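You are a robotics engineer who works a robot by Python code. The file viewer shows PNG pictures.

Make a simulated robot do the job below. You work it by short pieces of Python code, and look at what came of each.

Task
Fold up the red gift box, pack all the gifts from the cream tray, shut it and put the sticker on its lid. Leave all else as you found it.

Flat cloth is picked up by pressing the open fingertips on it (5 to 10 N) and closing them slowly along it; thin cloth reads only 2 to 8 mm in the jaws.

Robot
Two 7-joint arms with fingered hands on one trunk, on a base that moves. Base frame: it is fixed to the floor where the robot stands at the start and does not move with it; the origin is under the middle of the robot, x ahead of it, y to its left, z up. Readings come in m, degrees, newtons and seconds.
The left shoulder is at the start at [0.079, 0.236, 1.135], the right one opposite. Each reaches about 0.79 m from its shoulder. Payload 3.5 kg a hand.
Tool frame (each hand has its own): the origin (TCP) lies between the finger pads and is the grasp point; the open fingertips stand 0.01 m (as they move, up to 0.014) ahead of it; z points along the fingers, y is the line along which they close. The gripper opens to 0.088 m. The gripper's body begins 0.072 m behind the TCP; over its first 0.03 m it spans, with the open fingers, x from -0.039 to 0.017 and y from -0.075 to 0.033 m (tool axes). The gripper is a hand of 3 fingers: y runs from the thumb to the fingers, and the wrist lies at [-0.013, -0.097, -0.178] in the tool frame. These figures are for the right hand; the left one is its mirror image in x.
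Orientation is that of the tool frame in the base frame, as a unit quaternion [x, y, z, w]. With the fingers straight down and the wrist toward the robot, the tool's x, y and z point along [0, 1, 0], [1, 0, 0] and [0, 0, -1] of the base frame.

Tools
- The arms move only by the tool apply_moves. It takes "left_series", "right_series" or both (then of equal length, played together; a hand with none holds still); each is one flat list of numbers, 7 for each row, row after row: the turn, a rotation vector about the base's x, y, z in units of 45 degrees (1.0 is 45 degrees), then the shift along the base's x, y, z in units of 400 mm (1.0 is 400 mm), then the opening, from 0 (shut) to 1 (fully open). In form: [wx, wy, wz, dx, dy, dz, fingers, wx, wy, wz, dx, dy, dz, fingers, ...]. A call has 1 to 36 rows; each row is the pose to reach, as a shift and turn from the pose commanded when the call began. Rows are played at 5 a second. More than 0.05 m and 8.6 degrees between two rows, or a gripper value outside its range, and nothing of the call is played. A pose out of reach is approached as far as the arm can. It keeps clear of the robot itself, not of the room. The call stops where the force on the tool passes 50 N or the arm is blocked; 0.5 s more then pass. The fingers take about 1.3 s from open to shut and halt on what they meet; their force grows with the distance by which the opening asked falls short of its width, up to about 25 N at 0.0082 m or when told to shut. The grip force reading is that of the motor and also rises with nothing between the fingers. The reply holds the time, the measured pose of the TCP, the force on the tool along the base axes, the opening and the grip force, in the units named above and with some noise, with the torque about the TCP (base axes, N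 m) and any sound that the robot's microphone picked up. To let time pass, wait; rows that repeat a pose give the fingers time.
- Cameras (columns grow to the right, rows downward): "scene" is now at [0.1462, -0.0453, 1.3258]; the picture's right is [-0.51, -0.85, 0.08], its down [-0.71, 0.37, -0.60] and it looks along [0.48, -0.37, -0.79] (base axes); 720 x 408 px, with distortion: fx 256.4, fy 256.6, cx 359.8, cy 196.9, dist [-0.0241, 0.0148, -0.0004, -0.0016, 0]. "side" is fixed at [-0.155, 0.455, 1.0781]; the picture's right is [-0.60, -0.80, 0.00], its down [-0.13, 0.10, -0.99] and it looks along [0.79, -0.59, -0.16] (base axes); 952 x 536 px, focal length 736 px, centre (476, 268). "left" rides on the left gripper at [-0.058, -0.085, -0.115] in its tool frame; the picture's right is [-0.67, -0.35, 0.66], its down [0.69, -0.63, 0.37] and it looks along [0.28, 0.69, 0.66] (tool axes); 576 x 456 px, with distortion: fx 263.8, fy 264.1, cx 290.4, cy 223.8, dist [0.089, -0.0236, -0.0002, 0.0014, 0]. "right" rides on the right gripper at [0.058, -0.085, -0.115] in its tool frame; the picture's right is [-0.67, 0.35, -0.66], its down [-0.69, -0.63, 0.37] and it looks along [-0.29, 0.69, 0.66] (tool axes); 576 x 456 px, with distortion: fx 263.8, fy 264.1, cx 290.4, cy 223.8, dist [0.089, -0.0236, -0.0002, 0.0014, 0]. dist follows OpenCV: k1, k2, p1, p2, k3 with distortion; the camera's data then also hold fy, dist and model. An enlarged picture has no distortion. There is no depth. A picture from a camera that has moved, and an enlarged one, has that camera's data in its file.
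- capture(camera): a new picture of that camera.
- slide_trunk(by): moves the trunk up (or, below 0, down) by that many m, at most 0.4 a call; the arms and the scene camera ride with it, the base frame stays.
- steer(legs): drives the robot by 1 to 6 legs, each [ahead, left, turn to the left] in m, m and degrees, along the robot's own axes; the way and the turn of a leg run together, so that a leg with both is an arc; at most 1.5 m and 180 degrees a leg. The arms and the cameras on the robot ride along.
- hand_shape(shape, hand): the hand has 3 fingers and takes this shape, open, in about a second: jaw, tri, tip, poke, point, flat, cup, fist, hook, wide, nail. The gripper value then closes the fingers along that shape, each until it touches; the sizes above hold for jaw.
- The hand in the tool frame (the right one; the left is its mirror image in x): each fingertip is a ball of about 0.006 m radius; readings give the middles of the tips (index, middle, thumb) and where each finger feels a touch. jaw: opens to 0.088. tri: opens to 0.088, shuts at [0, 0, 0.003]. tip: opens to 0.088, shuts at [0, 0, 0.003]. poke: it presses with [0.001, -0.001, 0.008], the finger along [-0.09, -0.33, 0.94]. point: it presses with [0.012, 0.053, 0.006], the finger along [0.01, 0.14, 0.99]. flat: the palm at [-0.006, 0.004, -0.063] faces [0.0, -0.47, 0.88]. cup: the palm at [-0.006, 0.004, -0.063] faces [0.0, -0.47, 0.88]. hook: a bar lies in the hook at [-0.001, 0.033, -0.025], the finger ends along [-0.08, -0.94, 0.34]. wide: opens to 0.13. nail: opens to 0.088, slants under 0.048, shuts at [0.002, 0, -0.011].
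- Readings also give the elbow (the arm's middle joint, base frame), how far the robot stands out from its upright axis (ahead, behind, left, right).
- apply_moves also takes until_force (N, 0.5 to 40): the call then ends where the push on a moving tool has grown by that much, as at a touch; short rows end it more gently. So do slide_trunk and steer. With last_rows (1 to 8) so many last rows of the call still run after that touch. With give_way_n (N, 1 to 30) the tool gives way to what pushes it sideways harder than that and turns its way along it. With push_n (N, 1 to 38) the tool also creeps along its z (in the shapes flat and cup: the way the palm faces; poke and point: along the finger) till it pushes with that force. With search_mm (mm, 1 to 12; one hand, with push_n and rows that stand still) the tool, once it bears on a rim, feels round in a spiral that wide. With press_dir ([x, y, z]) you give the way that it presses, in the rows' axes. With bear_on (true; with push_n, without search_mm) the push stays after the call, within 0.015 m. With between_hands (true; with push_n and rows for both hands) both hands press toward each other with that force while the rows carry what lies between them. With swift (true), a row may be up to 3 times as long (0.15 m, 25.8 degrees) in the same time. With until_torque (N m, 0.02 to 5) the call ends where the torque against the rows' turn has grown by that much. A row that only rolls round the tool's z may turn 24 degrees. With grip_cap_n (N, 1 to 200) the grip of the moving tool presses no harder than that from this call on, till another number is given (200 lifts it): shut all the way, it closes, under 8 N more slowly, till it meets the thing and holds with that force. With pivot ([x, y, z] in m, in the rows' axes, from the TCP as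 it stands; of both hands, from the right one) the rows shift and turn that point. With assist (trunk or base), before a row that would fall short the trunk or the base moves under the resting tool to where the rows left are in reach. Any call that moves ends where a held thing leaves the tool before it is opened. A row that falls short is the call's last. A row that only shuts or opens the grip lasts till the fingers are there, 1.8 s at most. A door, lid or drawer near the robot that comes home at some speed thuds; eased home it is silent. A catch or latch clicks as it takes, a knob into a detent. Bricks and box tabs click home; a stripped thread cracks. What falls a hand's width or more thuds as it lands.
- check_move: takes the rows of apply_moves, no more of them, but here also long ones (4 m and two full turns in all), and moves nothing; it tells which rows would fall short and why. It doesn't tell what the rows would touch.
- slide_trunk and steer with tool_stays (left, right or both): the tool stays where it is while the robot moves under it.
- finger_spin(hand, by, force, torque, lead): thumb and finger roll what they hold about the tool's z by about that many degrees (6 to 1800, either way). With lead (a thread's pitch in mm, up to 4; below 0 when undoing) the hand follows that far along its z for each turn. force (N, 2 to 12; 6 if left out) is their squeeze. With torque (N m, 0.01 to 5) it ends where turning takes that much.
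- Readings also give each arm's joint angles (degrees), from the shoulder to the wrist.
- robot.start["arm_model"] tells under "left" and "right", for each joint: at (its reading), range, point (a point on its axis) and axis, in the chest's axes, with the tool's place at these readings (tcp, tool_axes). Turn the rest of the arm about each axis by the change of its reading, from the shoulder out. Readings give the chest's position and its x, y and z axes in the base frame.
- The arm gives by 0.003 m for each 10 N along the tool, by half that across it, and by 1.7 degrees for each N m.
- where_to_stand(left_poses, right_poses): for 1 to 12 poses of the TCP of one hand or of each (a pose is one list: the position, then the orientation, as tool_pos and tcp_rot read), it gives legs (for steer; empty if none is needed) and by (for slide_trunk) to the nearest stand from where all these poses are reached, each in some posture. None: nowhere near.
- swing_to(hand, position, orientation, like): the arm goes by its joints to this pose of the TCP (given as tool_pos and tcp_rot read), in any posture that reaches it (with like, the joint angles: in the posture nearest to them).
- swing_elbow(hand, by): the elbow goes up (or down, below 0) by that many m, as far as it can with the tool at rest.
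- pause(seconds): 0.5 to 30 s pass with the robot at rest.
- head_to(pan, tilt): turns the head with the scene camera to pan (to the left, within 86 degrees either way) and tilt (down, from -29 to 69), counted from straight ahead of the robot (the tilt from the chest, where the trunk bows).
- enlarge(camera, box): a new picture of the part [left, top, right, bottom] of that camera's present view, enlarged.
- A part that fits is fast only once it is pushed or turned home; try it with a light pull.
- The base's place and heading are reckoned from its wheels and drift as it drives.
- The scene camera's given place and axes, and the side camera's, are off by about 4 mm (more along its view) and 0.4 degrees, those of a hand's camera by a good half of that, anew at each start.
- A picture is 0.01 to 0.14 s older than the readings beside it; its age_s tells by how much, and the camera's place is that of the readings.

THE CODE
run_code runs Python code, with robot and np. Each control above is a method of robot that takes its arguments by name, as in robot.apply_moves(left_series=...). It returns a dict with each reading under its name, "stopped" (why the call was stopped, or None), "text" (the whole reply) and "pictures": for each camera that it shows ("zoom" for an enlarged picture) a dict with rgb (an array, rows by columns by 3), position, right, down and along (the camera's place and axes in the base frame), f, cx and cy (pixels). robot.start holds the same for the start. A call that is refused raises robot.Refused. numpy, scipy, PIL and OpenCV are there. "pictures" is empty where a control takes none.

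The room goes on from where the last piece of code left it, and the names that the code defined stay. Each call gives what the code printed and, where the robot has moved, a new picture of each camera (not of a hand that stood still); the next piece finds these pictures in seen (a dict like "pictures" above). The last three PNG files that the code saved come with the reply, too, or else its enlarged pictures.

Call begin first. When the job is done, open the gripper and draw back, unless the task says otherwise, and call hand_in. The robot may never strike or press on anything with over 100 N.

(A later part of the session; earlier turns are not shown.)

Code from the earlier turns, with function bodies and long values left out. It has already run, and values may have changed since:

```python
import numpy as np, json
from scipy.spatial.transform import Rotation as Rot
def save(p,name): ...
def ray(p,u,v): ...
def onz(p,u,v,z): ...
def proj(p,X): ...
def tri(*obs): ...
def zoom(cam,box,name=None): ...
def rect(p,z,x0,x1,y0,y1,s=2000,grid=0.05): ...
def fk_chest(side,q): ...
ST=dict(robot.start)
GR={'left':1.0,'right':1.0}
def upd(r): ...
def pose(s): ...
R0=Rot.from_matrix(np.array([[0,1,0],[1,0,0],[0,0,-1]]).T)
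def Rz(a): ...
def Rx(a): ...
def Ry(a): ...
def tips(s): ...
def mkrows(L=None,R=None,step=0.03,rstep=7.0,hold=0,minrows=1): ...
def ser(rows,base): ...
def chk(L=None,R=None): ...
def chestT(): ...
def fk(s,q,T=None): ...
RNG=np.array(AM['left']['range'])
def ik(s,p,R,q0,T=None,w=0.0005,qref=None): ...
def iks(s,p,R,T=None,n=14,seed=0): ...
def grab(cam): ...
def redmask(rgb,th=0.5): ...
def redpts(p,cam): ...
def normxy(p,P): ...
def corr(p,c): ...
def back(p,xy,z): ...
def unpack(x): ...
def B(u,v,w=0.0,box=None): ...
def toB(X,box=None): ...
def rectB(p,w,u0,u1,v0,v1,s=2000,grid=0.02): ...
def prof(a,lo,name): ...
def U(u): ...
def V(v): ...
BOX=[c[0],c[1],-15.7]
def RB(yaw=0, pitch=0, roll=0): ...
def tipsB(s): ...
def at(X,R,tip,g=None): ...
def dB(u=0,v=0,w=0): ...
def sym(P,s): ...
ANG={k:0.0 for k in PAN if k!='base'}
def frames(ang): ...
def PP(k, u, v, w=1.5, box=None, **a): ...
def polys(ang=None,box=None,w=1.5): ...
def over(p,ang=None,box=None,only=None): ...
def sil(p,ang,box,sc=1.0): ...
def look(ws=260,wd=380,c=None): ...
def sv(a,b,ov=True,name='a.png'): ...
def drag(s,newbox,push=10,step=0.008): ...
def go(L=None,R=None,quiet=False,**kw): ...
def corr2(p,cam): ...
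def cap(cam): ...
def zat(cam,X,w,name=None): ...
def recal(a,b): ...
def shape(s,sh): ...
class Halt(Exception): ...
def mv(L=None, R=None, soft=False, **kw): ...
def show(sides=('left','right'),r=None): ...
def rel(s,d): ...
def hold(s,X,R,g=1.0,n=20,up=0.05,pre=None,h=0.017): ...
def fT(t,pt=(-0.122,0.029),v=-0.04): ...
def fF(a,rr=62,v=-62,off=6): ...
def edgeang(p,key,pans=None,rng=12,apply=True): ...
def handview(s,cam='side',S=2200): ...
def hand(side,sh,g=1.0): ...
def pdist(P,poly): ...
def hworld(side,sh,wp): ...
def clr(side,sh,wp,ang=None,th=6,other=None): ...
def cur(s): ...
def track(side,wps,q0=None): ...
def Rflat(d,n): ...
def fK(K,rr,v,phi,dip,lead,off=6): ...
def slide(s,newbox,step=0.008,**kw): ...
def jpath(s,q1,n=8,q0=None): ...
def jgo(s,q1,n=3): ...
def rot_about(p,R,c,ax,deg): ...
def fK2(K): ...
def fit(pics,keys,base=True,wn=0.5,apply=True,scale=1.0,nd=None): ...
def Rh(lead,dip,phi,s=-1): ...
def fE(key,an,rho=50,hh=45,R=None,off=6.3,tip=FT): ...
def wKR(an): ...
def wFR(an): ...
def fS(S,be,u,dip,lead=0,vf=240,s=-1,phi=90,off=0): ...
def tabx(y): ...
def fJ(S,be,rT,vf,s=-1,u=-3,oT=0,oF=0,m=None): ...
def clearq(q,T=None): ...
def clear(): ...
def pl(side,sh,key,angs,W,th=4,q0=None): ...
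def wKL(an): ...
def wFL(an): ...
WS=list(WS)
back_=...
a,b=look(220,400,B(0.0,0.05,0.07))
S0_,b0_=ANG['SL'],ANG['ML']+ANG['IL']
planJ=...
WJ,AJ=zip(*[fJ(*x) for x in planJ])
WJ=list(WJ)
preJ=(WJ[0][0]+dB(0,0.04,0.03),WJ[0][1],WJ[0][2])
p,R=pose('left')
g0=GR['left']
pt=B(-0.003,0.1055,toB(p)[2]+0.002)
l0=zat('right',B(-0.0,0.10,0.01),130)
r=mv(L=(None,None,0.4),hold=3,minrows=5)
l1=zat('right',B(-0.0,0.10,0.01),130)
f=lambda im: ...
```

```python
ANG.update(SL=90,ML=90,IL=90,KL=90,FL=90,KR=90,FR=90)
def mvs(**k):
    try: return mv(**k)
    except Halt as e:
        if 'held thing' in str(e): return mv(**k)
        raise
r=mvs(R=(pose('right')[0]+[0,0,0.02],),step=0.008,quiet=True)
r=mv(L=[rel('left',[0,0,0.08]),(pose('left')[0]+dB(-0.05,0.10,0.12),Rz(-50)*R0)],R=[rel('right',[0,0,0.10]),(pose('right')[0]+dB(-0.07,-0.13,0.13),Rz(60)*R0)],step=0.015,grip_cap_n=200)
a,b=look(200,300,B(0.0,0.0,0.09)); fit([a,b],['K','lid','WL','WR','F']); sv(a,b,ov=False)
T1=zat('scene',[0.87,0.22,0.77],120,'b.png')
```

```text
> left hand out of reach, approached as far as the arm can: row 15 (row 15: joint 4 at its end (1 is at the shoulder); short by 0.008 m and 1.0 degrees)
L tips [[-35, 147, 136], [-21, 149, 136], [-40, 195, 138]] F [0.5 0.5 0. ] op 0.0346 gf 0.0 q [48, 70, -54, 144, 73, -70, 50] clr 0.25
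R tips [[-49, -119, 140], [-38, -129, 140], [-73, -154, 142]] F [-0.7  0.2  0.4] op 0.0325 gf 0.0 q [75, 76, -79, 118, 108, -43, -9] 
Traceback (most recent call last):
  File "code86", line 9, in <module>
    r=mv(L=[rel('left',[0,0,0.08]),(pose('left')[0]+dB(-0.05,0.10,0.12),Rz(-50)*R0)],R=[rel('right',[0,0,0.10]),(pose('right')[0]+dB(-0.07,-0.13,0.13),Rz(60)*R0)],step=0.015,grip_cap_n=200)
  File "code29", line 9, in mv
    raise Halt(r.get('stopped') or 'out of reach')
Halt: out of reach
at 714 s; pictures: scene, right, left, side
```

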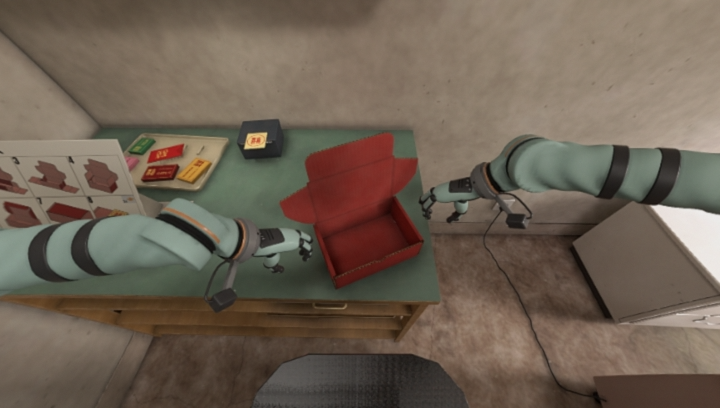

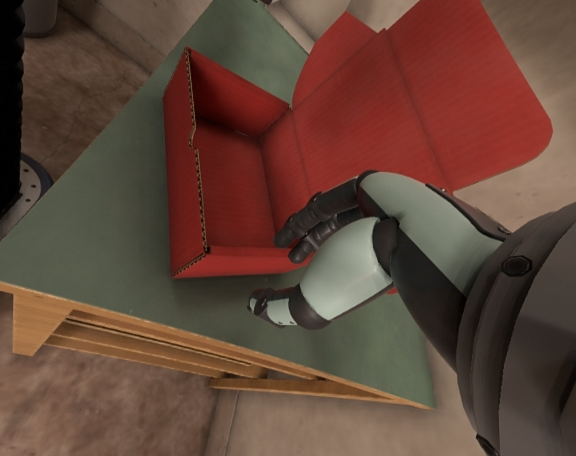

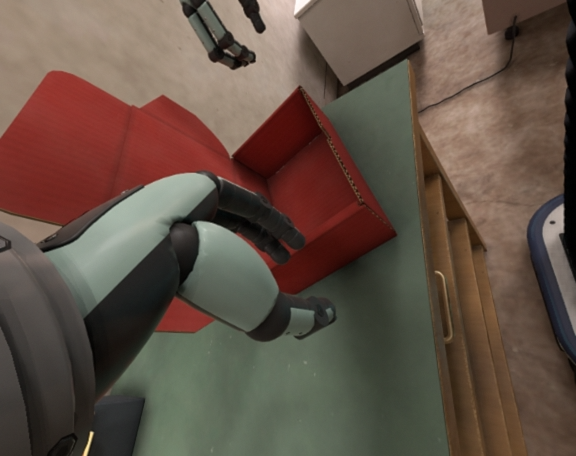

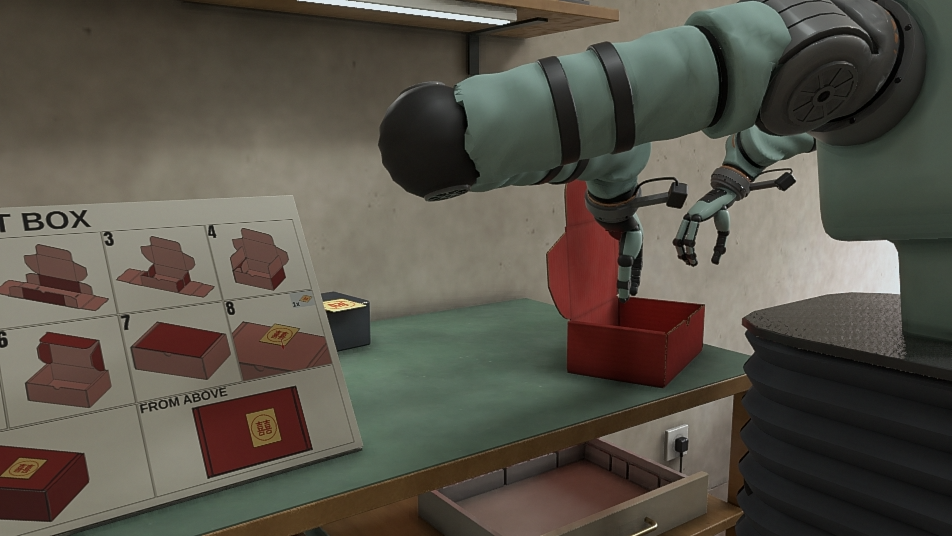

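```python
a,b=look(170,300,B(0.0,0.0,0.09)); fit([a,b],['K','lid','WL','WR','F']); save(a,'a.png')
T1=zat('scene',[0.87,0.22,0.77],120,'b.png')
K1=zat('scene',[0.90,-0.05,0.82],70,'c.png')
```

```text
box [ 0.5602 -0.3943 22.25  ] {'K': 88.4, 'lid': -3.1, 'WL': -1.0, 'WR': -12.5, 'F': 89.5}
at 714 s; pictures: a.png, b.png, c.png
```

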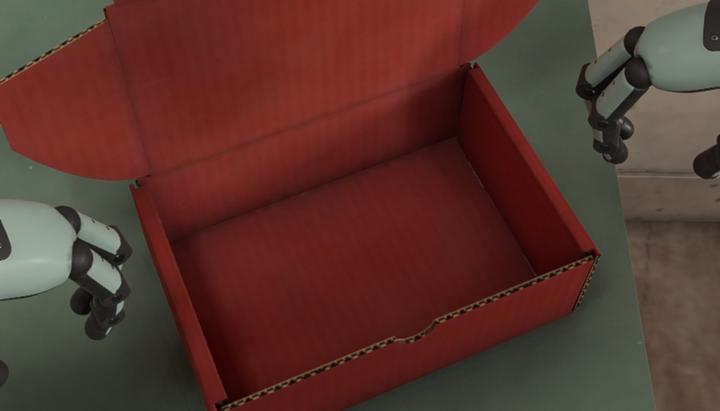

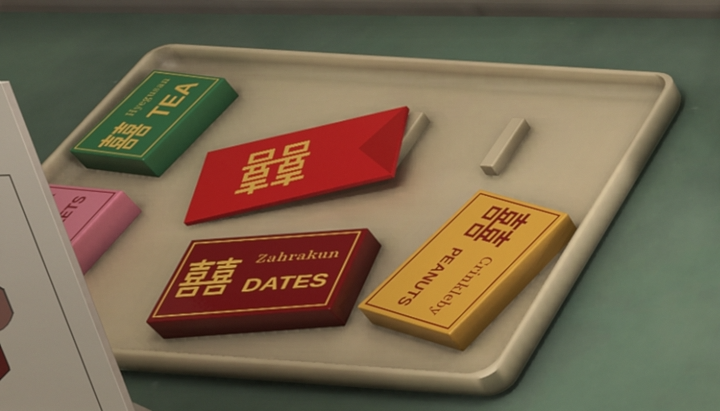

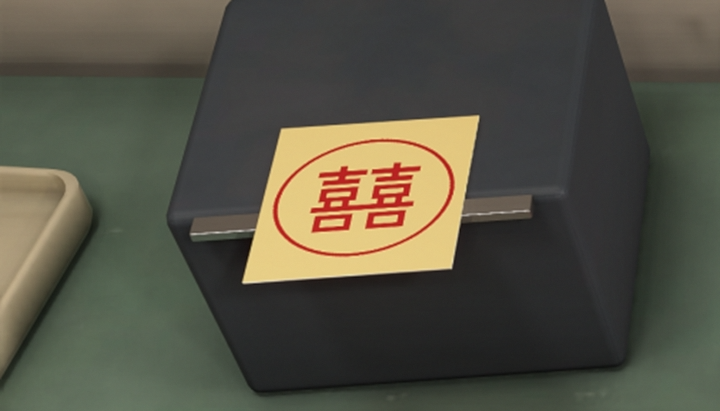

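```python
ANG['WR']=3
save(rect(T1,0.78,0.70,1.05,0.05,0.52,s=2000),'r1.png')
def aim(side,campos,target,px,rolls=range(0,360,15)):
    # tool poses that put 'target' at pixel px of that hand's camera
    sg=-1 if side=='left' else 1
    cpos=np.array([0.058*sg,-0.085,-0.115]); M=np.array([[-0.67,0.35*sg,-0.66*sg],[-0.69*sg,-0.63,0.37],[-0.29*sg,0.69,0.66]]).T
    dt=M@np.array([(px[0]-290)/264,(px[1]-224)/264,1]); dt/=np.linalg.norm(dt)
    dw=np.array(target)-np.array(campos); dw/=np.linalg.norm(dw)
    Q,_=Rot.align_vectors([dw],[dt]); out=[]
    for a_ in rolls:
        R=Rot.from_rotvec(dw*np.radians(a_))*Q; out.append((np.array(campos)-R.apply(cpos),R,a_))
    return out
q0=np.array([70,40,-50,70,60,-80,80.])
for cp in ([0.70,-0.02,1.08],[0.66,0.0,1.12]):
  for p,R,a_ in aim('left',cp,[0.87,0.29,0.77],(400,150)):
    q,e=ik('left',p,R,q0,w=0.002)
    if e<0.01: print(cp,a_,p.round(2),R.as_matrix()[:,2].round(2),q.round(),clearq(q))
```

```text
[0.7, -0.02, 1.08] 0 [0.82 0.04 1.01] [0.52 0.85 0.01] [ 83.  52. -76.  65.  64. -92. -47.] 0.125
[0.7, -0.02, 1.08] 15 [0.82 0.03 0.99] [ 0.66  0.75 -0.02] [ 82.  53. -77.  69.  66. -92. -59.] 0.125
[0.7, -0.02, 1.08] 30 [0.81 0.02 0.98] [ 0.77  0.63 -0.08] [ 81.  55. -79.  74.  68. -92. -71.] 0.125
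[0.7, -0.02, 1.08] 45 [0.8  0.01 0.96] [ 0.85  0.5  -0.16] [ 94. -18. 103.  80. -70. -46. 169.] 0.126
[0.7, -0.02, 1.08] 60 [0.78 0.01 0.95] [ 0.89  0.37 -0.27] [ 69. -17.  63.  85. -40. -76. 169.] 0.124
[0.7, -0.02, 1.08] 75 [0.76 0.01 0.94] [ 0.88  0.25 -0.39] [ 54.  -9.  40.  89. -19. -96. 169.] 0.115
[0.7, -0.02, 1.08] 90 [0.74 0.01 0.93] [ 0.84  0.15 -0.52] [  46.    1.   25.   92.    1. -113.  169.] 0.102
[0.7, -0.02, 1.08] 105 [0.72 0.02 0.93] [ 0.75  0.06 -0.65] [  42.   10.   18.   95.   15. -125.  166.] 0.086
[0.7, -0.02, 1.08] 120 [0.7  0.03 0.93] [ 0.64  0.01 -0.77] [  42.   11.   19.   97.   19. -131.  153.] 0.069
[0.7, -0.02, 1.08] 135 [0.69 0.05 0.94] [ 0.5  -0.01 -0.87] [  42.   14.   19.   98.   22. -136.  140.] 0.049
[0.7, -0.02, 1.08] 150 [0.68 0.06 0.95] [ 0.34  0.   -0.94] [  43.   18.   18.   97.   26. -141.  128.] 0.028
[0.7, -0.02, 1.08] 165 [0.67 0.08 0.96] [ 0.18  0.05 -0.98] [  44.   23.   15.   95.   32. -145.  118.] 0.01
[0.7, -0.02, 1.08] 180 [0.67 0.09 0.98] [ 0.02  0.13 -0.99] [  69.   77.  -61.   93.   90. -122.  145.] -0.007
[0.7, -0.02, 1.08] 195 [0.68 0.11 0.99] [-0.12  0.23 -0.97] [  70.   75.  -59.   90.   88. -125.  128.] -0.015
[0.7, -0.02, 1.08] 210 [0.69 0.12 1.01] [-0.23  0.35 -0.91] [  70.   72.  -56.   85.   84. -126.  110.] -0.02
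[0.7, -0.02, 1.08] 225 [0.7  0.12 1.02] [-0.31  0.48 -0.82] [  71.   68.  -53.   80.   78. -126.   91.] -0.004
[0.7, -0.02, 1.08] 240 [0.72 0.13 1.04] [-0.35  0.61 -0.71] [  73.   65.  -54.   75.   73. -122.   72.] 0.016
[0.7, -0.02, 1.08] 255 [0.73 0.13 1.05] [-0.34  0.73 -0.59] [  76.   62.  -56.   69.   68. -117.   54.] 0.037
[0.7, -0.02, 1.08] 270 [0.75 0.12 1.05] [-0.3   0.84 -0.46] [  79.   59.  -60.   65.   65. -112.   36.] 0.058
[0.7, -0.02, 1.08] 285 [0.77 0.11 1.05] [-0.22  0.92 -0.33] [  81.   56.  -63.   61.   62. -106.   20.] 0.077
[0.7, -0.02, 1.08] 300 [0.79 0.1  1.05] [-0.1   0.97 -0.21] [  83.   54.  -66.   59.   61. -102.    5.] 0.092
[0.7, -0.02, 1.08] 315 [0.81 0.09 1.05] [ 0.04  0.99 -0.11] [ 84.  52. -69.  58.  61. -98.  -9.] 0.105
[0.7, -0.02, 1.08] 330 [0.82 0.07 1.04] [ 0.2   0.98 -0.04] [ 84.  51. -72.  58.  61. -95. -22.] 0.116
[0.7, -0.02, 1.08] 345 [0.82 0.06 1.02] [0.36 0.93 0.  ] [ 83.  51. -74.  61.  62. -93. -35.] 0.125
[0.66, 0.0, 1.12] 0 [0.79 0.04 1.04] [ 0.61  0.79 -0.04] [ 81.  64. -70.  84.  69. -95. -49.] 0.102
[0.66, 0.0, 1.12] 15 [0.78 0.03 1.03] [ 0.74  0.67 -0.07] [ 80.  66. -72.  88.  71. -95. -61.] 0.102
[0.66, 0.0, 1.12] 30 [0.77 0.02 1.01] [ 0.83  0.54 -0.12] [ 79.  67. -72.  92.  72. -95. -73.] 0.099
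[0.66, 0.0, 1.12] 45 [0.76 0.01 1.  ] [ 0.9  0.4 -0.2] [ 74. -20.  67.  96. -31. -82. 169.] 0.095
[0.66, 0.0, 1.12] 60 [0.74 0.01 0.99] [ 0.92  0.26 -0.3 ] [  59.  -13.   47.  100.  -13. -101.  169.] 0.088
[0.66, 0.0, 1.12] 75 [0.72 0.01 0.98] [ 0.9   0.13 -0.42] [  50.   -4.   34.  103.    3. -117.  169.] 0.08
[0.66, 0.0, 1.12] 90 [0.7  0.02 0.97] [ 0.84  0.02 -0.54] [  46.    1.   30.  106.   14. -128.  163.] 0.068
[0.66, 0.0, 1.12] 105 [0.68 0.03 0.97] [ 0.74 -0.06 -0.67] [  45.    3.   31.  107.   18. -133.  150.] 0.052
[0.66, 0.0, 1.12] 120 [0.67 0.04 0.97] [ 0.62 -0.1  -0.78] [  45.    6.   32.  108.   21. -138.  137.] 0.034
[0.66, 0.0, 1.12] 135 [0.65 0.06 0.98] [ 0.47 -0.11 -0.87] [  45.    9.   32.  108.   24. -143.  124.] 0.016
[0.66, 0.0, 1.12] 150 [0.65 0.08 0.99] [ 0.32 -0.08 -0.94] [  51.   82.  -39.  106.   93. -119.  168.] -0.001
[0.66, 0.0, 1.12] 165 [0.64 0.09 1.  ] [ 0.16 -0.02 -0.99] [  64.   87.  -54.  104.   94. -114.  151.] -0.009
[0.66, 0.0, 1.12] 180 [0.64 0.11 1.01] [ 0.02  0.07 -1.  ] [  68.   87.  -57.  101.   93. -115.  134.] -0.007
[0.66, 0.0, 1.12] 195 [0.65 0.12 1.03] [-0.11  0.19 -0.98] [  69.   85.  -56.   97.   91. -117.  117.] -0.005
[0.66, 0.0, 1.12] 210 [0.66 0.13 1.04] [-0.21  0.32 -0.92] [  70.   82.  -54.   92.   88. -119.  100.] -0.002
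[0.66, 0.0, 1.12] 225 [0.67 0.14 1.06] [-0.27  0.47 -0.84] [  71.   79.  -52.   88.   84. -120.   83.] 0.007
[0.66, 0.0, 1.12] 240 [0.69 0.14 1.07] [-0.29  0.61 -0.74] [  73.   75.  -52.   84.   79. -118.   65.] 0.022
[0.66, 0.0, 1.12] 255 [0.71 0.14 1.08] [-0.27  0.73 -0.62] [  75.   72.  -53.   80.   75. -115.   48.] 0.039
[0.66, 0.0, 1.12] 270 [0.73 0.13 1.08] [-0.21  0.84 -0.5 ] [  78.   69.  -56.   77.   71. -112.   32.] 0.056
[0.66, 0.0, 1.12] 285 [0.75 0.12 1.09] [-0.12  0.92 -0.38] [  80.   67.  -59.   75.   69. -108.   16.] 0.07
[0.66, 0.0, 1.12] 300 [0.76 0.11 1.08] [ 0.    0.96 -0.26] [  81.   65.  -61.   75.   68. -104.    2.] 0.081
[0.66, 0.0, 1.12] 315 [0.78 0.09 1.08] [ 0.15  0.97 -0.17] [  82.   64.  -64.   75.   67. -101.  -11.] 0.089
[0.66, 0.0, 1.12] 330 [0.78 0.08 1.07] [ 0.31  0.95 -0.1 ] [ 82.  63. -67.  77.  67. -99. -24.] 0.096
[0.66, 0.0, 1.12] 345 [0.79 0.06 1.06] [ 0.46  0.88 -0.06] [ 82.  63. -69.  80.  68. -97. -36.] 0.1
at 714 s; pictures: r1.png
```

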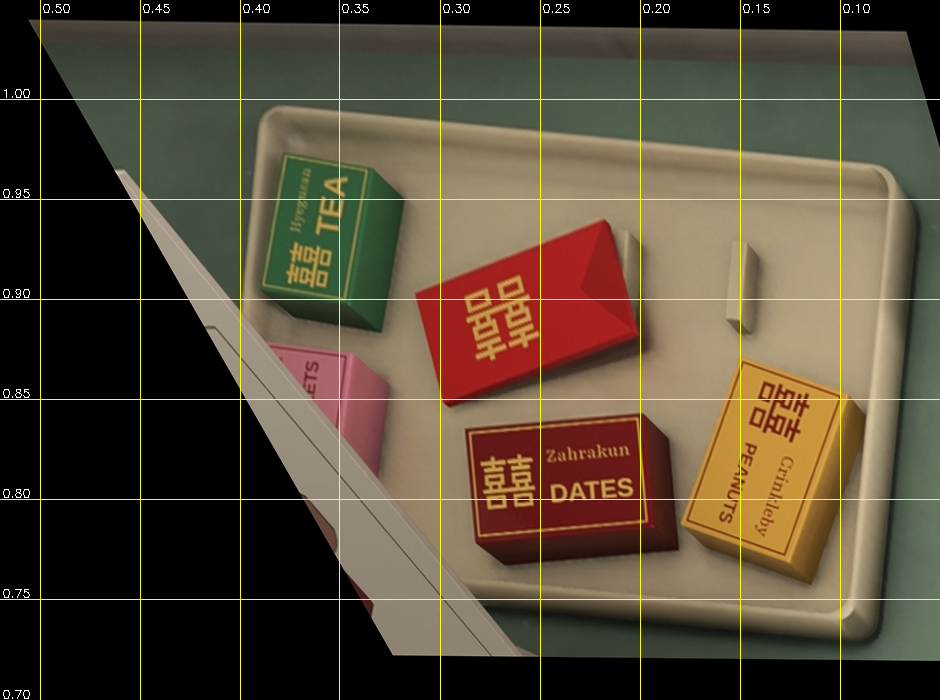

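```python
def fTk(l,T,dl,v=30,rho=36,g=0.0,up=0):
    an={'lid':l,'T':T}; X=PP('T',276+rho+up,v,1.5,**an); R=RB(0,ANG['K']-90+l+T+dl)
    return (X-R.apply([0,0,0.002]),R,g),an
l0=ANG['lid']
planT=[(l0,0,0,30,36,0.4,55),(l0,0,0,30,36,0.4),(l0,0,12),(-5,15,15),(-8,30,15),(-12,45,14),(-18,65,6),(-24,85,-4),(-28,101,-12)]
WT,AT=zip(*[fTk(*x) for x in planT]); WT=list(WT)
wh=(B(-0.018,-0.04,0.013),RB(78),0.5); print(clr('right','jaw',wh,th=10))
for an,w,t in zip(AT,WT,track('left',WT,[70,50,-60,110,80,-100,100])): print(list(an.values()),t,clearq(t[0]),clr('left','jaw',w,an,th=4,other=('jaw',wh)))
pre=[(B(-0.06,0.16,0.20),RB(-45,10),0.4),(B(0.0,0.10,0.31),RB(-20,5),0.4)]
chk(L=pre+WT)
```

```text
base:idxT+1,midT+1,thT+2 TABLE:idxT+4
[np.float64(-3.149999999999999), 0] ([106, 42, -76, 102, 113, -119, 144], np.float64(0.0)) 0.286 
[np.float64(-3.149999999999999), 0] ([100, 40, -78, 104, 106, -116, 146], np.float64(0.0)) 0.261 
[np.float64(-3.149999999999999), 0] ([103, 38, -84, 110, 99, -122, 157], np.float64(0.0)) 0.274 T:idxM-2,midT-2,idxT-2
[-5, 15] ([158, 1, -144, 113, 95, -53, 169], np.float64(0.014)) 0.411 T:idxM-3,midT-2,idxT-2
[-8, 30] ([160, -9, -144, 109, 105, -60, 169], np.float64(0.242)) 0.418 T:idxM-3,midT-2,idxT-2
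[-12, 45] ([161, -16, -144, 105, 112, -67, 169], np.float64(0.438)) 0.427 T:idxM-2,midT-2,idxT-2
[-18, 65] ([157, -17, -144, 102, 113, -74, 169], np.float64(0.589)) 0.427 T:midT-2,idxT-2,idxD-1
[-24, 85] ([150, -15, -144, 98, 112, -81, 169], np.float64(0.713)) 0.426 T:idxT-2,midT-2,thT-1
[-28, 101] ([145, -14, -144, 94, 110, -87, 169], np.float64(0.827)) 0.431 T:midT-2,idxT-2,thT-1
left hand would fall short: row 1, 2, 3, 4, 5, 6, 12, 13, 14, 15, 16 (row 1: joint 4 at its end (1 is at the shoulder); short by 0.02 m and 11.0 degrees; another posture of the arm reaches the last pose; with assist the robot looks for a place from which the rows are in reach)
left fingertips at the last pose, as now bent (base frame): [[0.657, -0.328, 0.984], [0.652, -0.315, 0.984], [0.633, -0.333, 0.942]]
at 714 s; pictures: scene, side
```

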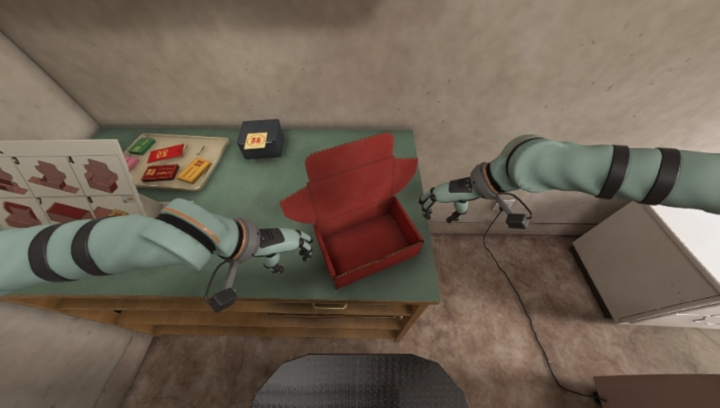

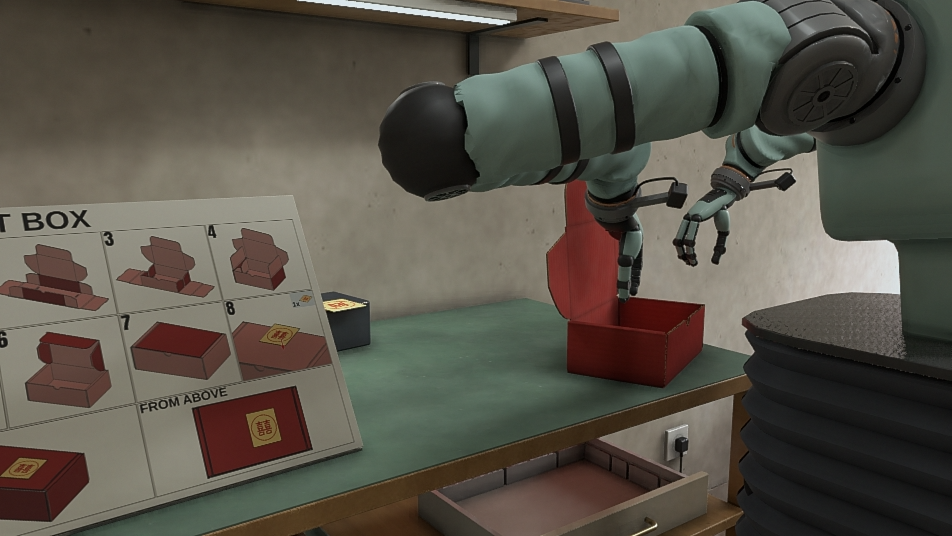

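```python
import inspect
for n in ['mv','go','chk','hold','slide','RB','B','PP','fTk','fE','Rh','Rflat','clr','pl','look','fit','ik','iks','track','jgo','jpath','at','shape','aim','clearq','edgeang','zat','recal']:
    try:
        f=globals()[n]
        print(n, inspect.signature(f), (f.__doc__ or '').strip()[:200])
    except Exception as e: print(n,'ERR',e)
print(BOX,ANG)
a=cap('scene'); b=cap('side')
sv(a,b,True)
```

```text
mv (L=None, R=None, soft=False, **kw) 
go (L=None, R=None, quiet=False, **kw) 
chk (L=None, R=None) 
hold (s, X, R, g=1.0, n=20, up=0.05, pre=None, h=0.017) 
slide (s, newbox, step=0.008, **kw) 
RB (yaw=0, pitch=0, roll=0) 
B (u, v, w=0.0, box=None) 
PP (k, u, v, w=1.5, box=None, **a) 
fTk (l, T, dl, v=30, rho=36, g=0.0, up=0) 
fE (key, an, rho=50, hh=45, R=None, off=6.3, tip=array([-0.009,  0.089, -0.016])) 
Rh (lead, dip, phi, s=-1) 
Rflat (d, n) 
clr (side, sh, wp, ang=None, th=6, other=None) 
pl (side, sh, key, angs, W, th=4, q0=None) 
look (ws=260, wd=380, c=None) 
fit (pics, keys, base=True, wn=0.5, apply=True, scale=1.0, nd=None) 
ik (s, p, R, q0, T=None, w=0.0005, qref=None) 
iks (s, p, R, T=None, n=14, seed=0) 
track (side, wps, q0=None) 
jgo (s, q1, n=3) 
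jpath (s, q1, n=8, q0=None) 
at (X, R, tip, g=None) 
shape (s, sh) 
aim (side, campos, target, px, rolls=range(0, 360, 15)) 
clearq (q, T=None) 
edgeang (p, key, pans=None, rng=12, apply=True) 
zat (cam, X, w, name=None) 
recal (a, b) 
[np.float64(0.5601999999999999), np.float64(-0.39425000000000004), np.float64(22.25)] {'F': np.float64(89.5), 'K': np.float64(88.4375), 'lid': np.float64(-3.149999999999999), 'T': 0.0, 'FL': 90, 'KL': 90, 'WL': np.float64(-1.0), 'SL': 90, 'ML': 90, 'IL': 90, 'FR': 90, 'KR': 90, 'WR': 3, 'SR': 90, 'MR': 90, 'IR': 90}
at 714 s; pictures: a.png
```

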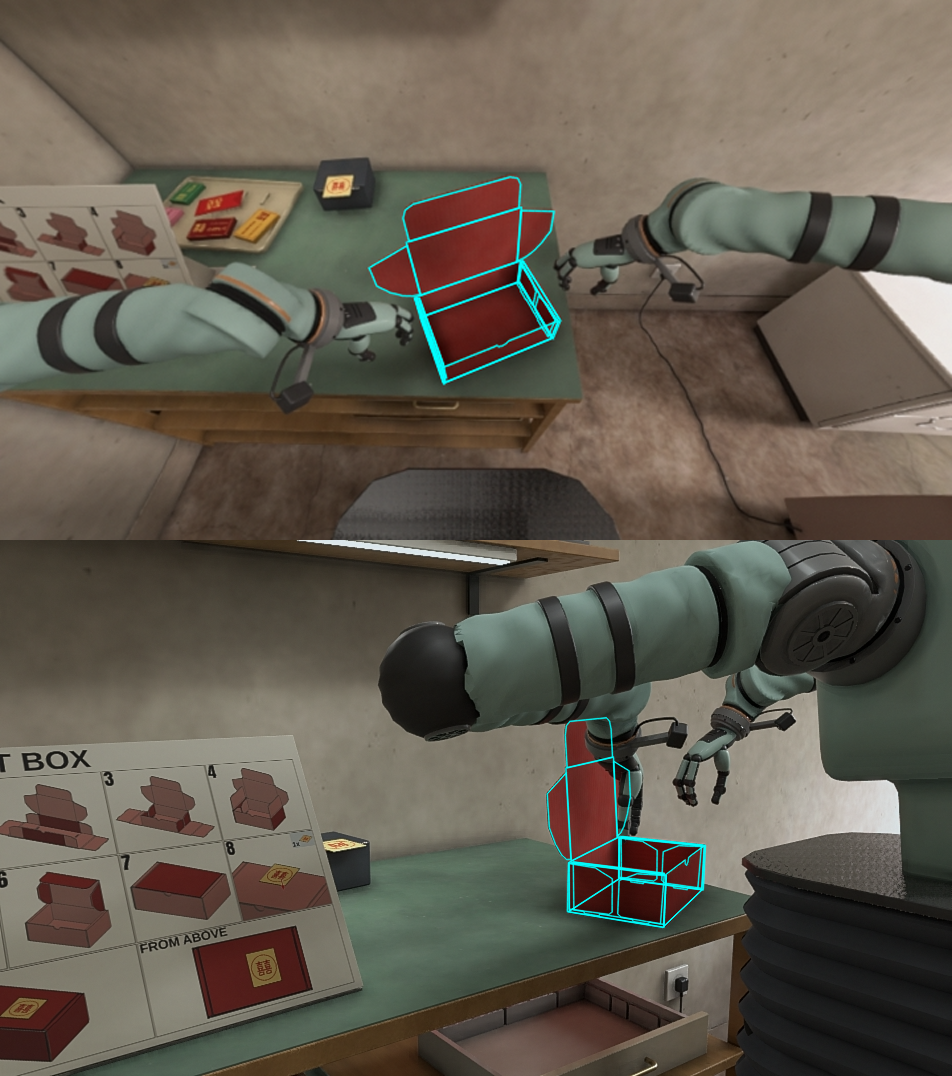

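```python
import dis
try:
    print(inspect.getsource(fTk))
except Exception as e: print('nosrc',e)
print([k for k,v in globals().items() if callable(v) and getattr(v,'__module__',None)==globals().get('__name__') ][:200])
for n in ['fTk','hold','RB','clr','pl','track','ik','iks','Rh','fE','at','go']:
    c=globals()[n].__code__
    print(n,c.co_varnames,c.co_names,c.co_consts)
print(ST.keys())
r=robot.enlarge(camera='side',box=[0,180,380,536])
```

```text
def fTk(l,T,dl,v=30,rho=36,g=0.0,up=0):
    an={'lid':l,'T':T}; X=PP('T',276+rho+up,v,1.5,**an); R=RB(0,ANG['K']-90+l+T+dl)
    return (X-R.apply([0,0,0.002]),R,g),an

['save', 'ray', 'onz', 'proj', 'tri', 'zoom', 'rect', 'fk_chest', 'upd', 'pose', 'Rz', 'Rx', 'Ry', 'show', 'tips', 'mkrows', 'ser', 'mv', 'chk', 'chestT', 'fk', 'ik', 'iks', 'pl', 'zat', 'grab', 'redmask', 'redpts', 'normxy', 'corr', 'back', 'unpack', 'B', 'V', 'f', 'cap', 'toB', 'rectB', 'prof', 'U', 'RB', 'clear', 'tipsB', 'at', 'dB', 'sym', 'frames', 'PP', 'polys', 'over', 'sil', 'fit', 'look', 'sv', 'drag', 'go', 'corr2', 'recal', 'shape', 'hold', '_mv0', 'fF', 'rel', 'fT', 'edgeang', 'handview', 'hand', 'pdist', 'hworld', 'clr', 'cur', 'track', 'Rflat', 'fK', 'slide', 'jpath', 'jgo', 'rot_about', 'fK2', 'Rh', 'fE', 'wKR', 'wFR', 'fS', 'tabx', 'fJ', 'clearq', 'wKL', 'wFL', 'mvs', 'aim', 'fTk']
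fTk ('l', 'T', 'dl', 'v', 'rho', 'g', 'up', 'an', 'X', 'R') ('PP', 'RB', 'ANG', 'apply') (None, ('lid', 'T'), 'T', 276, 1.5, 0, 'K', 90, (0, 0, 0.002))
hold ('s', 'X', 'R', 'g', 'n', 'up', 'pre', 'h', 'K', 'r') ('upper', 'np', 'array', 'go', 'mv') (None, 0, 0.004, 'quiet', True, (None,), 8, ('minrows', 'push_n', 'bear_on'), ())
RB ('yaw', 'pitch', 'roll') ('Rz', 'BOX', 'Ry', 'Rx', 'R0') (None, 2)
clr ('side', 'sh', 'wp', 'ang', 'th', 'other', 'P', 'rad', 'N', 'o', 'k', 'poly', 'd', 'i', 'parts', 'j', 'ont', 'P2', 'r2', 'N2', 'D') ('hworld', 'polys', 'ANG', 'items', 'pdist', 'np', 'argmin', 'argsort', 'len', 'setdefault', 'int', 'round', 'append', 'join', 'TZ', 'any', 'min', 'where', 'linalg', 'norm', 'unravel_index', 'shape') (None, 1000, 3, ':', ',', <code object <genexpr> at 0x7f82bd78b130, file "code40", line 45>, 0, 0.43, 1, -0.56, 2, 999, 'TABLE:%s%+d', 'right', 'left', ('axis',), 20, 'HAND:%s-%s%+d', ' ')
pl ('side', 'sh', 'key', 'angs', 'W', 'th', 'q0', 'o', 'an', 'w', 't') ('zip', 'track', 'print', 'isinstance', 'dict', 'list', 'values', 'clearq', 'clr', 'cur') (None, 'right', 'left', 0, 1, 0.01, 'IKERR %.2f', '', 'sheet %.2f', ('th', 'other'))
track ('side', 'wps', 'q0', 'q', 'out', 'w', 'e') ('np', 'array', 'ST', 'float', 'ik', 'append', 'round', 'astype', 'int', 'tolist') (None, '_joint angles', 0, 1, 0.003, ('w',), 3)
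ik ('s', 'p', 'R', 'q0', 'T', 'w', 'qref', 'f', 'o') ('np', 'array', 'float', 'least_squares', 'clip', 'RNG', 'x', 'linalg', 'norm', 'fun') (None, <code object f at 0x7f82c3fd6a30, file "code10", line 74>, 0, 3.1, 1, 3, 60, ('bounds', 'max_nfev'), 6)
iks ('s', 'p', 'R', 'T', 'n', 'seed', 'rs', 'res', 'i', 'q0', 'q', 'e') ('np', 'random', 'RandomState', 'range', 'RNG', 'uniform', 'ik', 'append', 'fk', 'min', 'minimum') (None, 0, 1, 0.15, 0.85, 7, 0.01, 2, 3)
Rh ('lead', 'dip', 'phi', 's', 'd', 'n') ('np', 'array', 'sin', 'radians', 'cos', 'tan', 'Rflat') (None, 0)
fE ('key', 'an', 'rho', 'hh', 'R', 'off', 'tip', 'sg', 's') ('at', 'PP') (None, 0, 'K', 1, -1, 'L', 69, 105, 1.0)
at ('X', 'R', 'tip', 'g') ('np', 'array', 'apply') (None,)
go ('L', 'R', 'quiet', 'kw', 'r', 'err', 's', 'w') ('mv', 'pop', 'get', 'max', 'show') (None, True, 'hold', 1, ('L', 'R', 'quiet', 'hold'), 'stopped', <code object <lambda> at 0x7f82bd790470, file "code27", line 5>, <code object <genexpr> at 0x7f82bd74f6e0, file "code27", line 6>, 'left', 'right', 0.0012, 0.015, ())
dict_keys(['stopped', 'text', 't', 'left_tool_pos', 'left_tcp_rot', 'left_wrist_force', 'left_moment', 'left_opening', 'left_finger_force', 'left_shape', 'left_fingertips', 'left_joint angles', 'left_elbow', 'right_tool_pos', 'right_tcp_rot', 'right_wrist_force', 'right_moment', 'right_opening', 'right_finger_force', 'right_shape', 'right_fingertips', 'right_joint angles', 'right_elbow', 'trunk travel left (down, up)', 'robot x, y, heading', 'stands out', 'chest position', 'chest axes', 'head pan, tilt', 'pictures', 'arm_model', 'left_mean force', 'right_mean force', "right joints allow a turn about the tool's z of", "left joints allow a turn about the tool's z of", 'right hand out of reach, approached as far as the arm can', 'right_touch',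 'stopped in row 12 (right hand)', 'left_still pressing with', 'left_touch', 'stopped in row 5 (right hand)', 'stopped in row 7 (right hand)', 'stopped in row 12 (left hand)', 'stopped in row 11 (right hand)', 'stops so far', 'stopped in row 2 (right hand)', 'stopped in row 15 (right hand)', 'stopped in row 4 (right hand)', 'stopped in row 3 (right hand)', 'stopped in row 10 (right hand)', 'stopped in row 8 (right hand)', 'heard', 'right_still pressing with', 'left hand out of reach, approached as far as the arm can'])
at 714 s; pictures: 654_zoom.png
```

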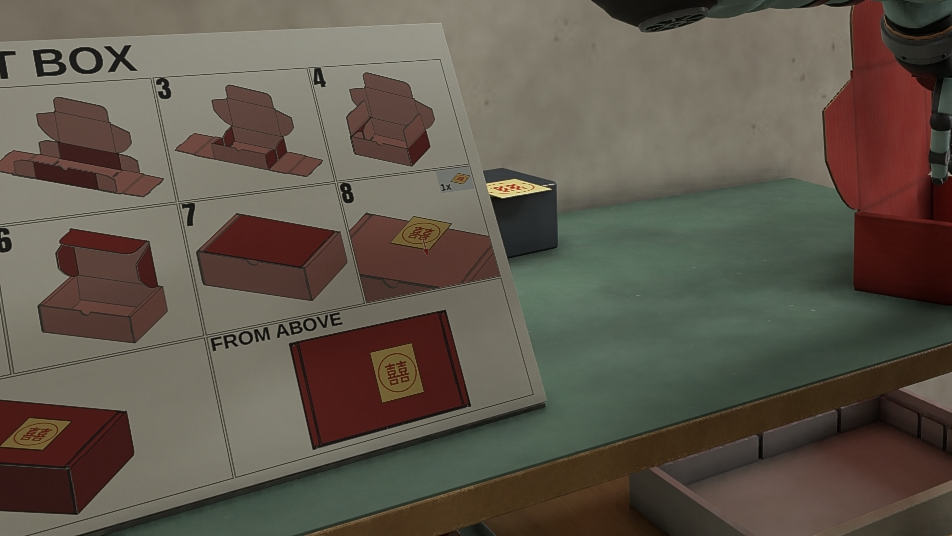

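```python
from scipy.spatial.transform import Rotation as Rot
print(ST['stands out'],ST['trunk travel left (down, up)'],ST['robot x, y, heading'])
print(np.round(RNG,0) if not isinstance(RNG,dict) else RNG)
P=polys(ANG) if 'ang' not in inspect.signature(polys).parameters else polys(ang=ANG)
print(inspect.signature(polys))
print(np.round(np.array([toB(p) for p in P['WL']])*1000))
print(np.round(np.array([toB(p) for p in P['T']])*1000))
def fW(key,th,psi,dip=60,r=42,ug=215,g=0.0,out=True,l=None,back=0.0):
    # pinch pose on wing key at wing angle th, hand turned by psi
    s=1 if key=='WL' else -1
    an={key:th}
    if l is not None: an['lid']=l
    X=PP(key,ug,s*(97+r),1.5,**an)
    a=dict(an); a[key]=psi
    o=PP(key,ug,s*97,1.5,**a); rad=PP(key,ug,s*197,1.5,**a)-PP(key,ug,s*97,1.5,**a); rad/=np.linalg.norm(rad)
    up=PP(key,ug+100,s*97,1.5,**a)-o; up/=np.linalg.norm(up)
    nin=PP(key,ug,s*97,101.5,**a)-o; nin/=np.linalg.norm(nin)
    z=-rad*np.cos(np.radians(dip))-up*np.sin(np.radians(dip))
    y=nin if out else -nin
    R=Rot.from_matrix(np.c_[np.cross(y,z),y,z])
    return (X-R.apply([0,0,0.002+back]),R,g),an
for out in (True,False):
  for dip in (30,50,70,90):
    seq=[(0,0),(0,12),(20,28),(45,48),(70,65),(95,82),(125,102)]
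    W=[fW('WL',t,p,dip,out=out)[0] for t,p in seq]
    tr=track('left',W)
    print(out,dip,[ (t[0] if i in (0,3,6) else '',t[1]) for i,t in enumerate(tr)])
```

```text
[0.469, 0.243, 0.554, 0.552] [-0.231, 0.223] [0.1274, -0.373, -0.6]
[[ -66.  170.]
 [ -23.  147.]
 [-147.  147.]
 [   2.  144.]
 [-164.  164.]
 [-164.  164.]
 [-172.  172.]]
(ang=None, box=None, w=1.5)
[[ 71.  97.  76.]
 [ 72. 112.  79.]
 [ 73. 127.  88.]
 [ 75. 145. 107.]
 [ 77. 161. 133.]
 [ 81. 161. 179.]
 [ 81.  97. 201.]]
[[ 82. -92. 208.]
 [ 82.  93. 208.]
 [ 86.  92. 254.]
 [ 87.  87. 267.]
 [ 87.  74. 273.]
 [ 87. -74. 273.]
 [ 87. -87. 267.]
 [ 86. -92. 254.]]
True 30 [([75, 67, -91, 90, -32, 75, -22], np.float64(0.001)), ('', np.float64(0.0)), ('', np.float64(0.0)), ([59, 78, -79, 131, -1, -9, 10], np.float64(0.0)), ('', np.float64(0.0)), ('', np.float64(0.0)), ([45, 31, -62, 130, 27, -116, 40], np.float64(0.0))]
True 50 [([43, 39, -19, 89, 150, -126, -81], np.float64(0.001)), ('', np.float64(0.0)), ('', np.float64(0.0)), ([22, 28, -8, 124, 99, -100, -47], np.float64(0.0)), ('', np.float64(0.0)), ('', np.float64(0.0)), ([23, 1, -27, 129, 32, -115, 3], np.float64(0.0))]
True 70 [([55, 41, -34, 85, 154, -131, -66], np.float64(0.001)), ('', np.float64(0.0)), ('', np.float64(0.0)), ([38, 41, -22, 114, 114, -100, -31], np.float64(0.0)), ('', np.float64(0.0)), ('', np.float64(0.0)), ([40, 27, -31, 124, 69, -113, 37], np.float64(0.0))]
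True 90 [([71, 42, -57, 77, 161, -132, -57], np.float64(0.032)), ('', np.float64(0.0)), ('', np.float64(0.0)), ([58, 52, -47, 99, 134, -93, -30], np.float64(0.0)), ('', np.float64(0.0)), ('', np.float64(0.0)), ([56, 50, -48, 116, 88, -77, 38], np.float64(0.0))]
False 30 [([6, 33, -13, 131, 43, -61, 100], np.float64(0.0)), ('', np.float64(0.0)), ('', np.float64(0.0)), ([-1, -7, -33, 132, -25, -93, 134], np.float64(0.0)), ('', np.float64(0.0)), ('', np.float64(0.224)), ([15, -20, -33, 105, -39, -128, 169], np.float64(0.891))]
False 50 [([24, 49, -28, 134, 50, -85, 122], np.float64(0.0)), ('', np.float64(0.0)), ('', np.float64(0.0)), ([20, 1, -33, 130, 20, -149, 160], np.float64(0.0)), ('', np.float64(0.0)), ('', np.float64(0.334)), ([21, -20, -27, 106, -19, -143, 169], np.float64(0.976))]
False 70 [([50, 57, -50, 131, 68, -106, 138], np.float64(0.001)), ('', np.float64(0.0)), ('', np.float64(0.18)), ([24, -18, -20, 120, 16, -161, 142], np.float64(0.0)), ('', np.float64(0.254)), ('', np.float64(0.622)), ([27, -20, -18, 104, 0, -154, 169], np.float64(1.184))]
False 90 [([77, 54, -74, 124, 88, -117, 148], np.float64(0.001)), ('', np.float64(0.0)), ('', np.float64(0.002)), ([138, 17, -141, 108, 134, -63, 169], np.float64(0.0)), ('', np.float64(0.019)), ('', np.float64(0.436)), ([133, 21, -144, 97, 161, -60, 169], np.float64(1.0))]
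at 714 s; pictures: none, as the robot has not moved
```

```python
print(np.round(toB(PP('WL',215,139,101.5))*1000))
pinR=(B(-0.018,-0.04,0.013),RB(78),0.5)
for dip in (50,60,70):
    seq=[(0,10),(0,12),(20,28),(45,48),(70,65),(95,82),(125,102)]
    WA=[fW('WL',t,p,dip,r=40,ug=222) for t,p in seq]
    W=[w for w,a in WA]
    w0=W[0]; pre=(w0[0]-w0[1].apply([0,0,0.07]),w0[1],0.4)
    mid=(B(0.03,0.22,0.24),Rot.from_rotvec((pre[1]*pose('left')[1].inv()).as_rotvec()*0.5)*pose('left')[1],0.4)
    print('dip',dip); print(chk(L=[mid,pre]+W))
    tr=track('left',[mid,pre]+W)
    for (w,a),t in zip([(mid,{}),(pre,{})]+WA,tr):
        print(list(a.values()),t[0],'sheet %.2f'%clearq(np.array(t[0])),clr('left','jaw',w,dict(ANG,**a),th=8,other=('jaw',pinR)))
```

```text
[-22. 141. 155.]
dip 50
every row is in reach
left fingertips at the last pose, as now bent (base frame): [[0.583, -0.332, 0.914], [0.593, -0.325, 0.922], [0.56, -0.29, 0.917]]
{'stopped': None, 'text': 'every row is in reach\nleft fingertips at the last pose, as now bent (base frame): [[0.583, -0.332, 0.914], [0.593, -0.325, 0.922], [0.56, -0.29, 0.917]]', 'every row is in reach': '', 'left fingertips at the last pose, as now bent (base frame)': [[0.583, -0.332, 0.914], [0.593, -0.325, 0.922], [0.56, -0.29, 0.917]], 'pictures': {}}
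[] [25, 63, -3, 128, 131, -89, -29] sheet 0.22 
[] [38, 48, -11, 102, 152, -119, -71] sheet 0.14 
[0] [38, 38, -15, 96, 141, -118, -76] sheet 0.15 WL:midT-3,idxT-1,thT-1
[0] [38, 38, -14, 97, 140, -117, -75] sheet 0.15 WL:midT-3,idxT-1,thT-1
[20] [30, 35, -9, 110, 123, -107, -64] sheet 0.18 WL:midT-3,idxT-1,thT-1
[45] [23, 29, -8, 124, 100, -101, -45] sheet 0.23 WL:midT-2,idxT-1,thT-1
[70] [21, 21, -12, 132, 78, -103, -27] sheet 0.25 WL:idxT-2,midT-1,idxD-1
[95] [22, 12, -19, 134, 57, -110, -11] sheet 0.27 WL:idxT-3,idxM-2,idxD-2
[125] [25, 2, -26, 129, 34, -117, 5] sheet 0.30 WL:idxM-5,idxD-4,idxT-3
dip 60
every row is in reach
left fingertips at the last pose, as now bent (base frame): [[0.583, -0.332, 0.915], [0.593, -0.325, 0.921], [0.56, -0.29, 0.917]]
{'stopped': None, 'text': 'every row is in reach\nleft fingertips at the last pose, as now bent (base frame): [[0.583, -0.332, 0.915], [0.593, -0.325, 0.921], [0.56, -0.29, 0.917]]', 'every row is in reach': '', 'left fingertips at the last pose, as now bent (base frame)': [[0.583, -0.332, 0.915], [0.593, -0.325, 0.921], [0.56, -0.29, 0.917]], 'pictures': {}}
[] [31, 66, -9, 126, 134, -90, -27] sheet 0.22 
[] [47, 50, -20, 99, 155, -122, -63] sheet 0.16 
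[0] [45, 41, -22, 93, 144, -121, -68] sheet 0.16 WL:midT-3,idxT-1,thT-1
[0] [44, 41, -21, 94, 142, -119, -67] sheet 0.16 WL:midT-3,thT-1,idxT-1
[20] [37, 40, -16, 106, 128, -108, -56] sheet 0.18 WL:midT-3,idxT-1,thT-1
[45] [31, 36, -14, 119, 107, -100, -36] sheet 0.21 WL:midT-2,idxT-1,thT-1
[70] [29, 32, -17, 127, 88, -101, -16] sheet 0.21 WL:idxT-2,midT-1,idxD-1
[95] [31, 25, -22, 130, 72, -108, 5] sheet 0.22 WL:idxT-3,idxD-2,idxM-2
[125] [33, 15, -28, 127, 56, -122, 26] sheet 0.24 WL:idxM-4,idxP-4,idxT-4
dip 70
every row is in reach
left fingertips at the last pose, as now bent (base frame): [[0.582, -0.332, 0.915], [0.594, -0.325, 0.919], [0.559, -0.29, 0.917]]
{'stopped': None, 'text': 'every row is in reach\nleft fingertips at the last pose, as now bent (base frame): [[0.582, -0.332, 0.915], [0.594, -0.325, 0.919], [0.559, -0.29, 0.917]]', 'every row is in reach': '', 'left fingertips at the last pose, as now bent (base frame)': [[0.582, -0.332, 0.915], [0.594, -0.325, 0.919], [0.559, -0.29, 0.917]], 'pictures': {}}
[] [37, 69, -15, 123, 138, -92, -24] sheet 0.22 
[] [57, 50, -30, 94, 159, -126, -54] sheet 0.17 
[0] [52, 42, -30, 89, 148, -125, -60] sheet 0.16 WL:midT-3,idxT-1,thT-1
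[0] [51, 42, -29, 90, 146, -123, -59] sheet 0.16 WL:midT-3,thT-1,idxT-1
[20] [44, 42, -24, 101, 133, -111, -48] sheet 0.17 WL:midT-3,idxT-1,thT-1
[45] [38, 41, -21, 113, 115, -101, -30] sheet 0.19 WL:midT-2,idxT-1,thT-1
[70] [37, 39, -22, 121, 99, -98, -10] sheet 0.20 WL:idxT-2,midT-1,idxD-1
[95] [38, 34, -26, 125, 83, -102, 12] sheet 0.20 WL:idxT-3,idxD-2,idxM-2
[125] [41, 28, -31, 124, 71, -113, 38] sheet 0.20 WL:idxT-4,idxM-4,idxD-3
at 714 s; pictures: scene, side
```

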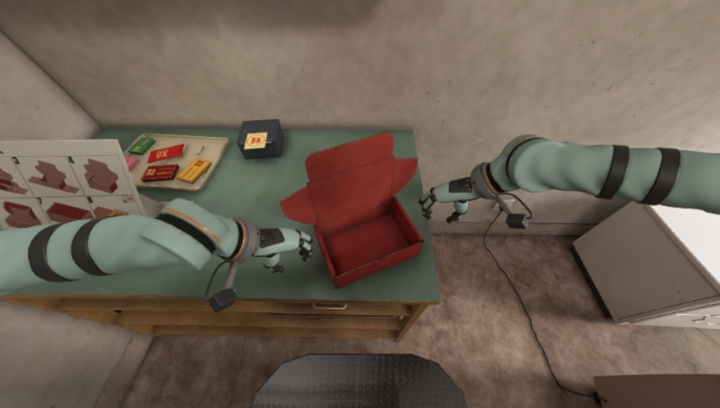

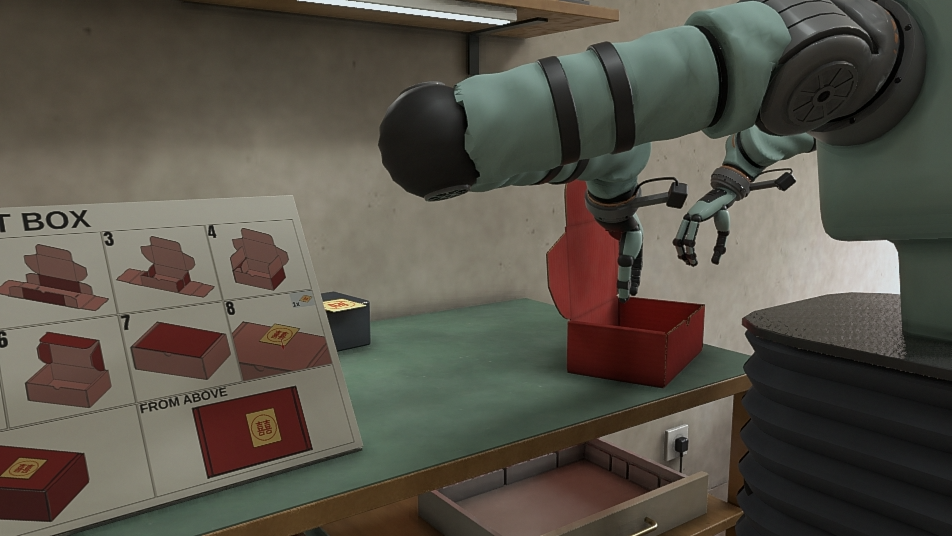

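```python
print(clr('right','jaw',pinR,ANG,th=10))
print(clr('right','jaw',(B(-0.018,-0.04,0.12),RB(78),0.5),ANG,th=10))
dip=60
w0=fW('WL',ANG['WL'],3,dip,r=40,ug=222)[0]
pre=(w0[0]-w0[1].apply([0,0,0.065]),w0[1],0.45)
mid=(B(0.03,0.22,0.24),Rot.from_rotvec((pre[1]*pose('left')[1].inv()).as_rotvec()*0.5)*pose('left')[1],0.45)
print(chk(L=[mid,pre,w0])['text'][:60])
r=go(L=[mid,pre],R=[(B(-0.018,-0.04,0.13),RB(78),0.5)])
print(tipsB('left'),tipsB('right'))
a=cap('scene'); b=cap('side'); sv(a,b,True)
```

```text
base:idxT+1,midT+1,thT+2 TABLE:idxT+4

every row is in reach
left fingertips at the last pose, as now bent (base frame): [[0.556, -0.246, 0.914], [0.562, -0.257, 0.921], [0.602, -0.229, 0.912]]
every row is in reach
left fingertips at the last pose, as n
L tips [[56, 170, 208], [55, 158, 215], [107, 168, 207]] F [-0.1 -0.4  0.2] op 0.0389 gf 0.1 q [59, 61, -42, 95, 161, -109, -84] clr 0.15
R tips [[-17, -11, 127], [-3, -15, 127], [-24, -67, 128]] F [ 0.4 -0.3 -0.3] op 0.0435 gf 0.0 q [78, 54, -78, 104, 123, -58, -30] 
[[ 55.6 170.3 207.9]
 [ 55.3 157.5 214.7]
 [106.6 168.4 207.4]] [[-17.2 -11.1 126.7]
 [ -3.1 -14.6 126.9]
 [-23.8 -66.9 128.2]]
at 719 s; pictures: scene, right, left, side, a.png
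```

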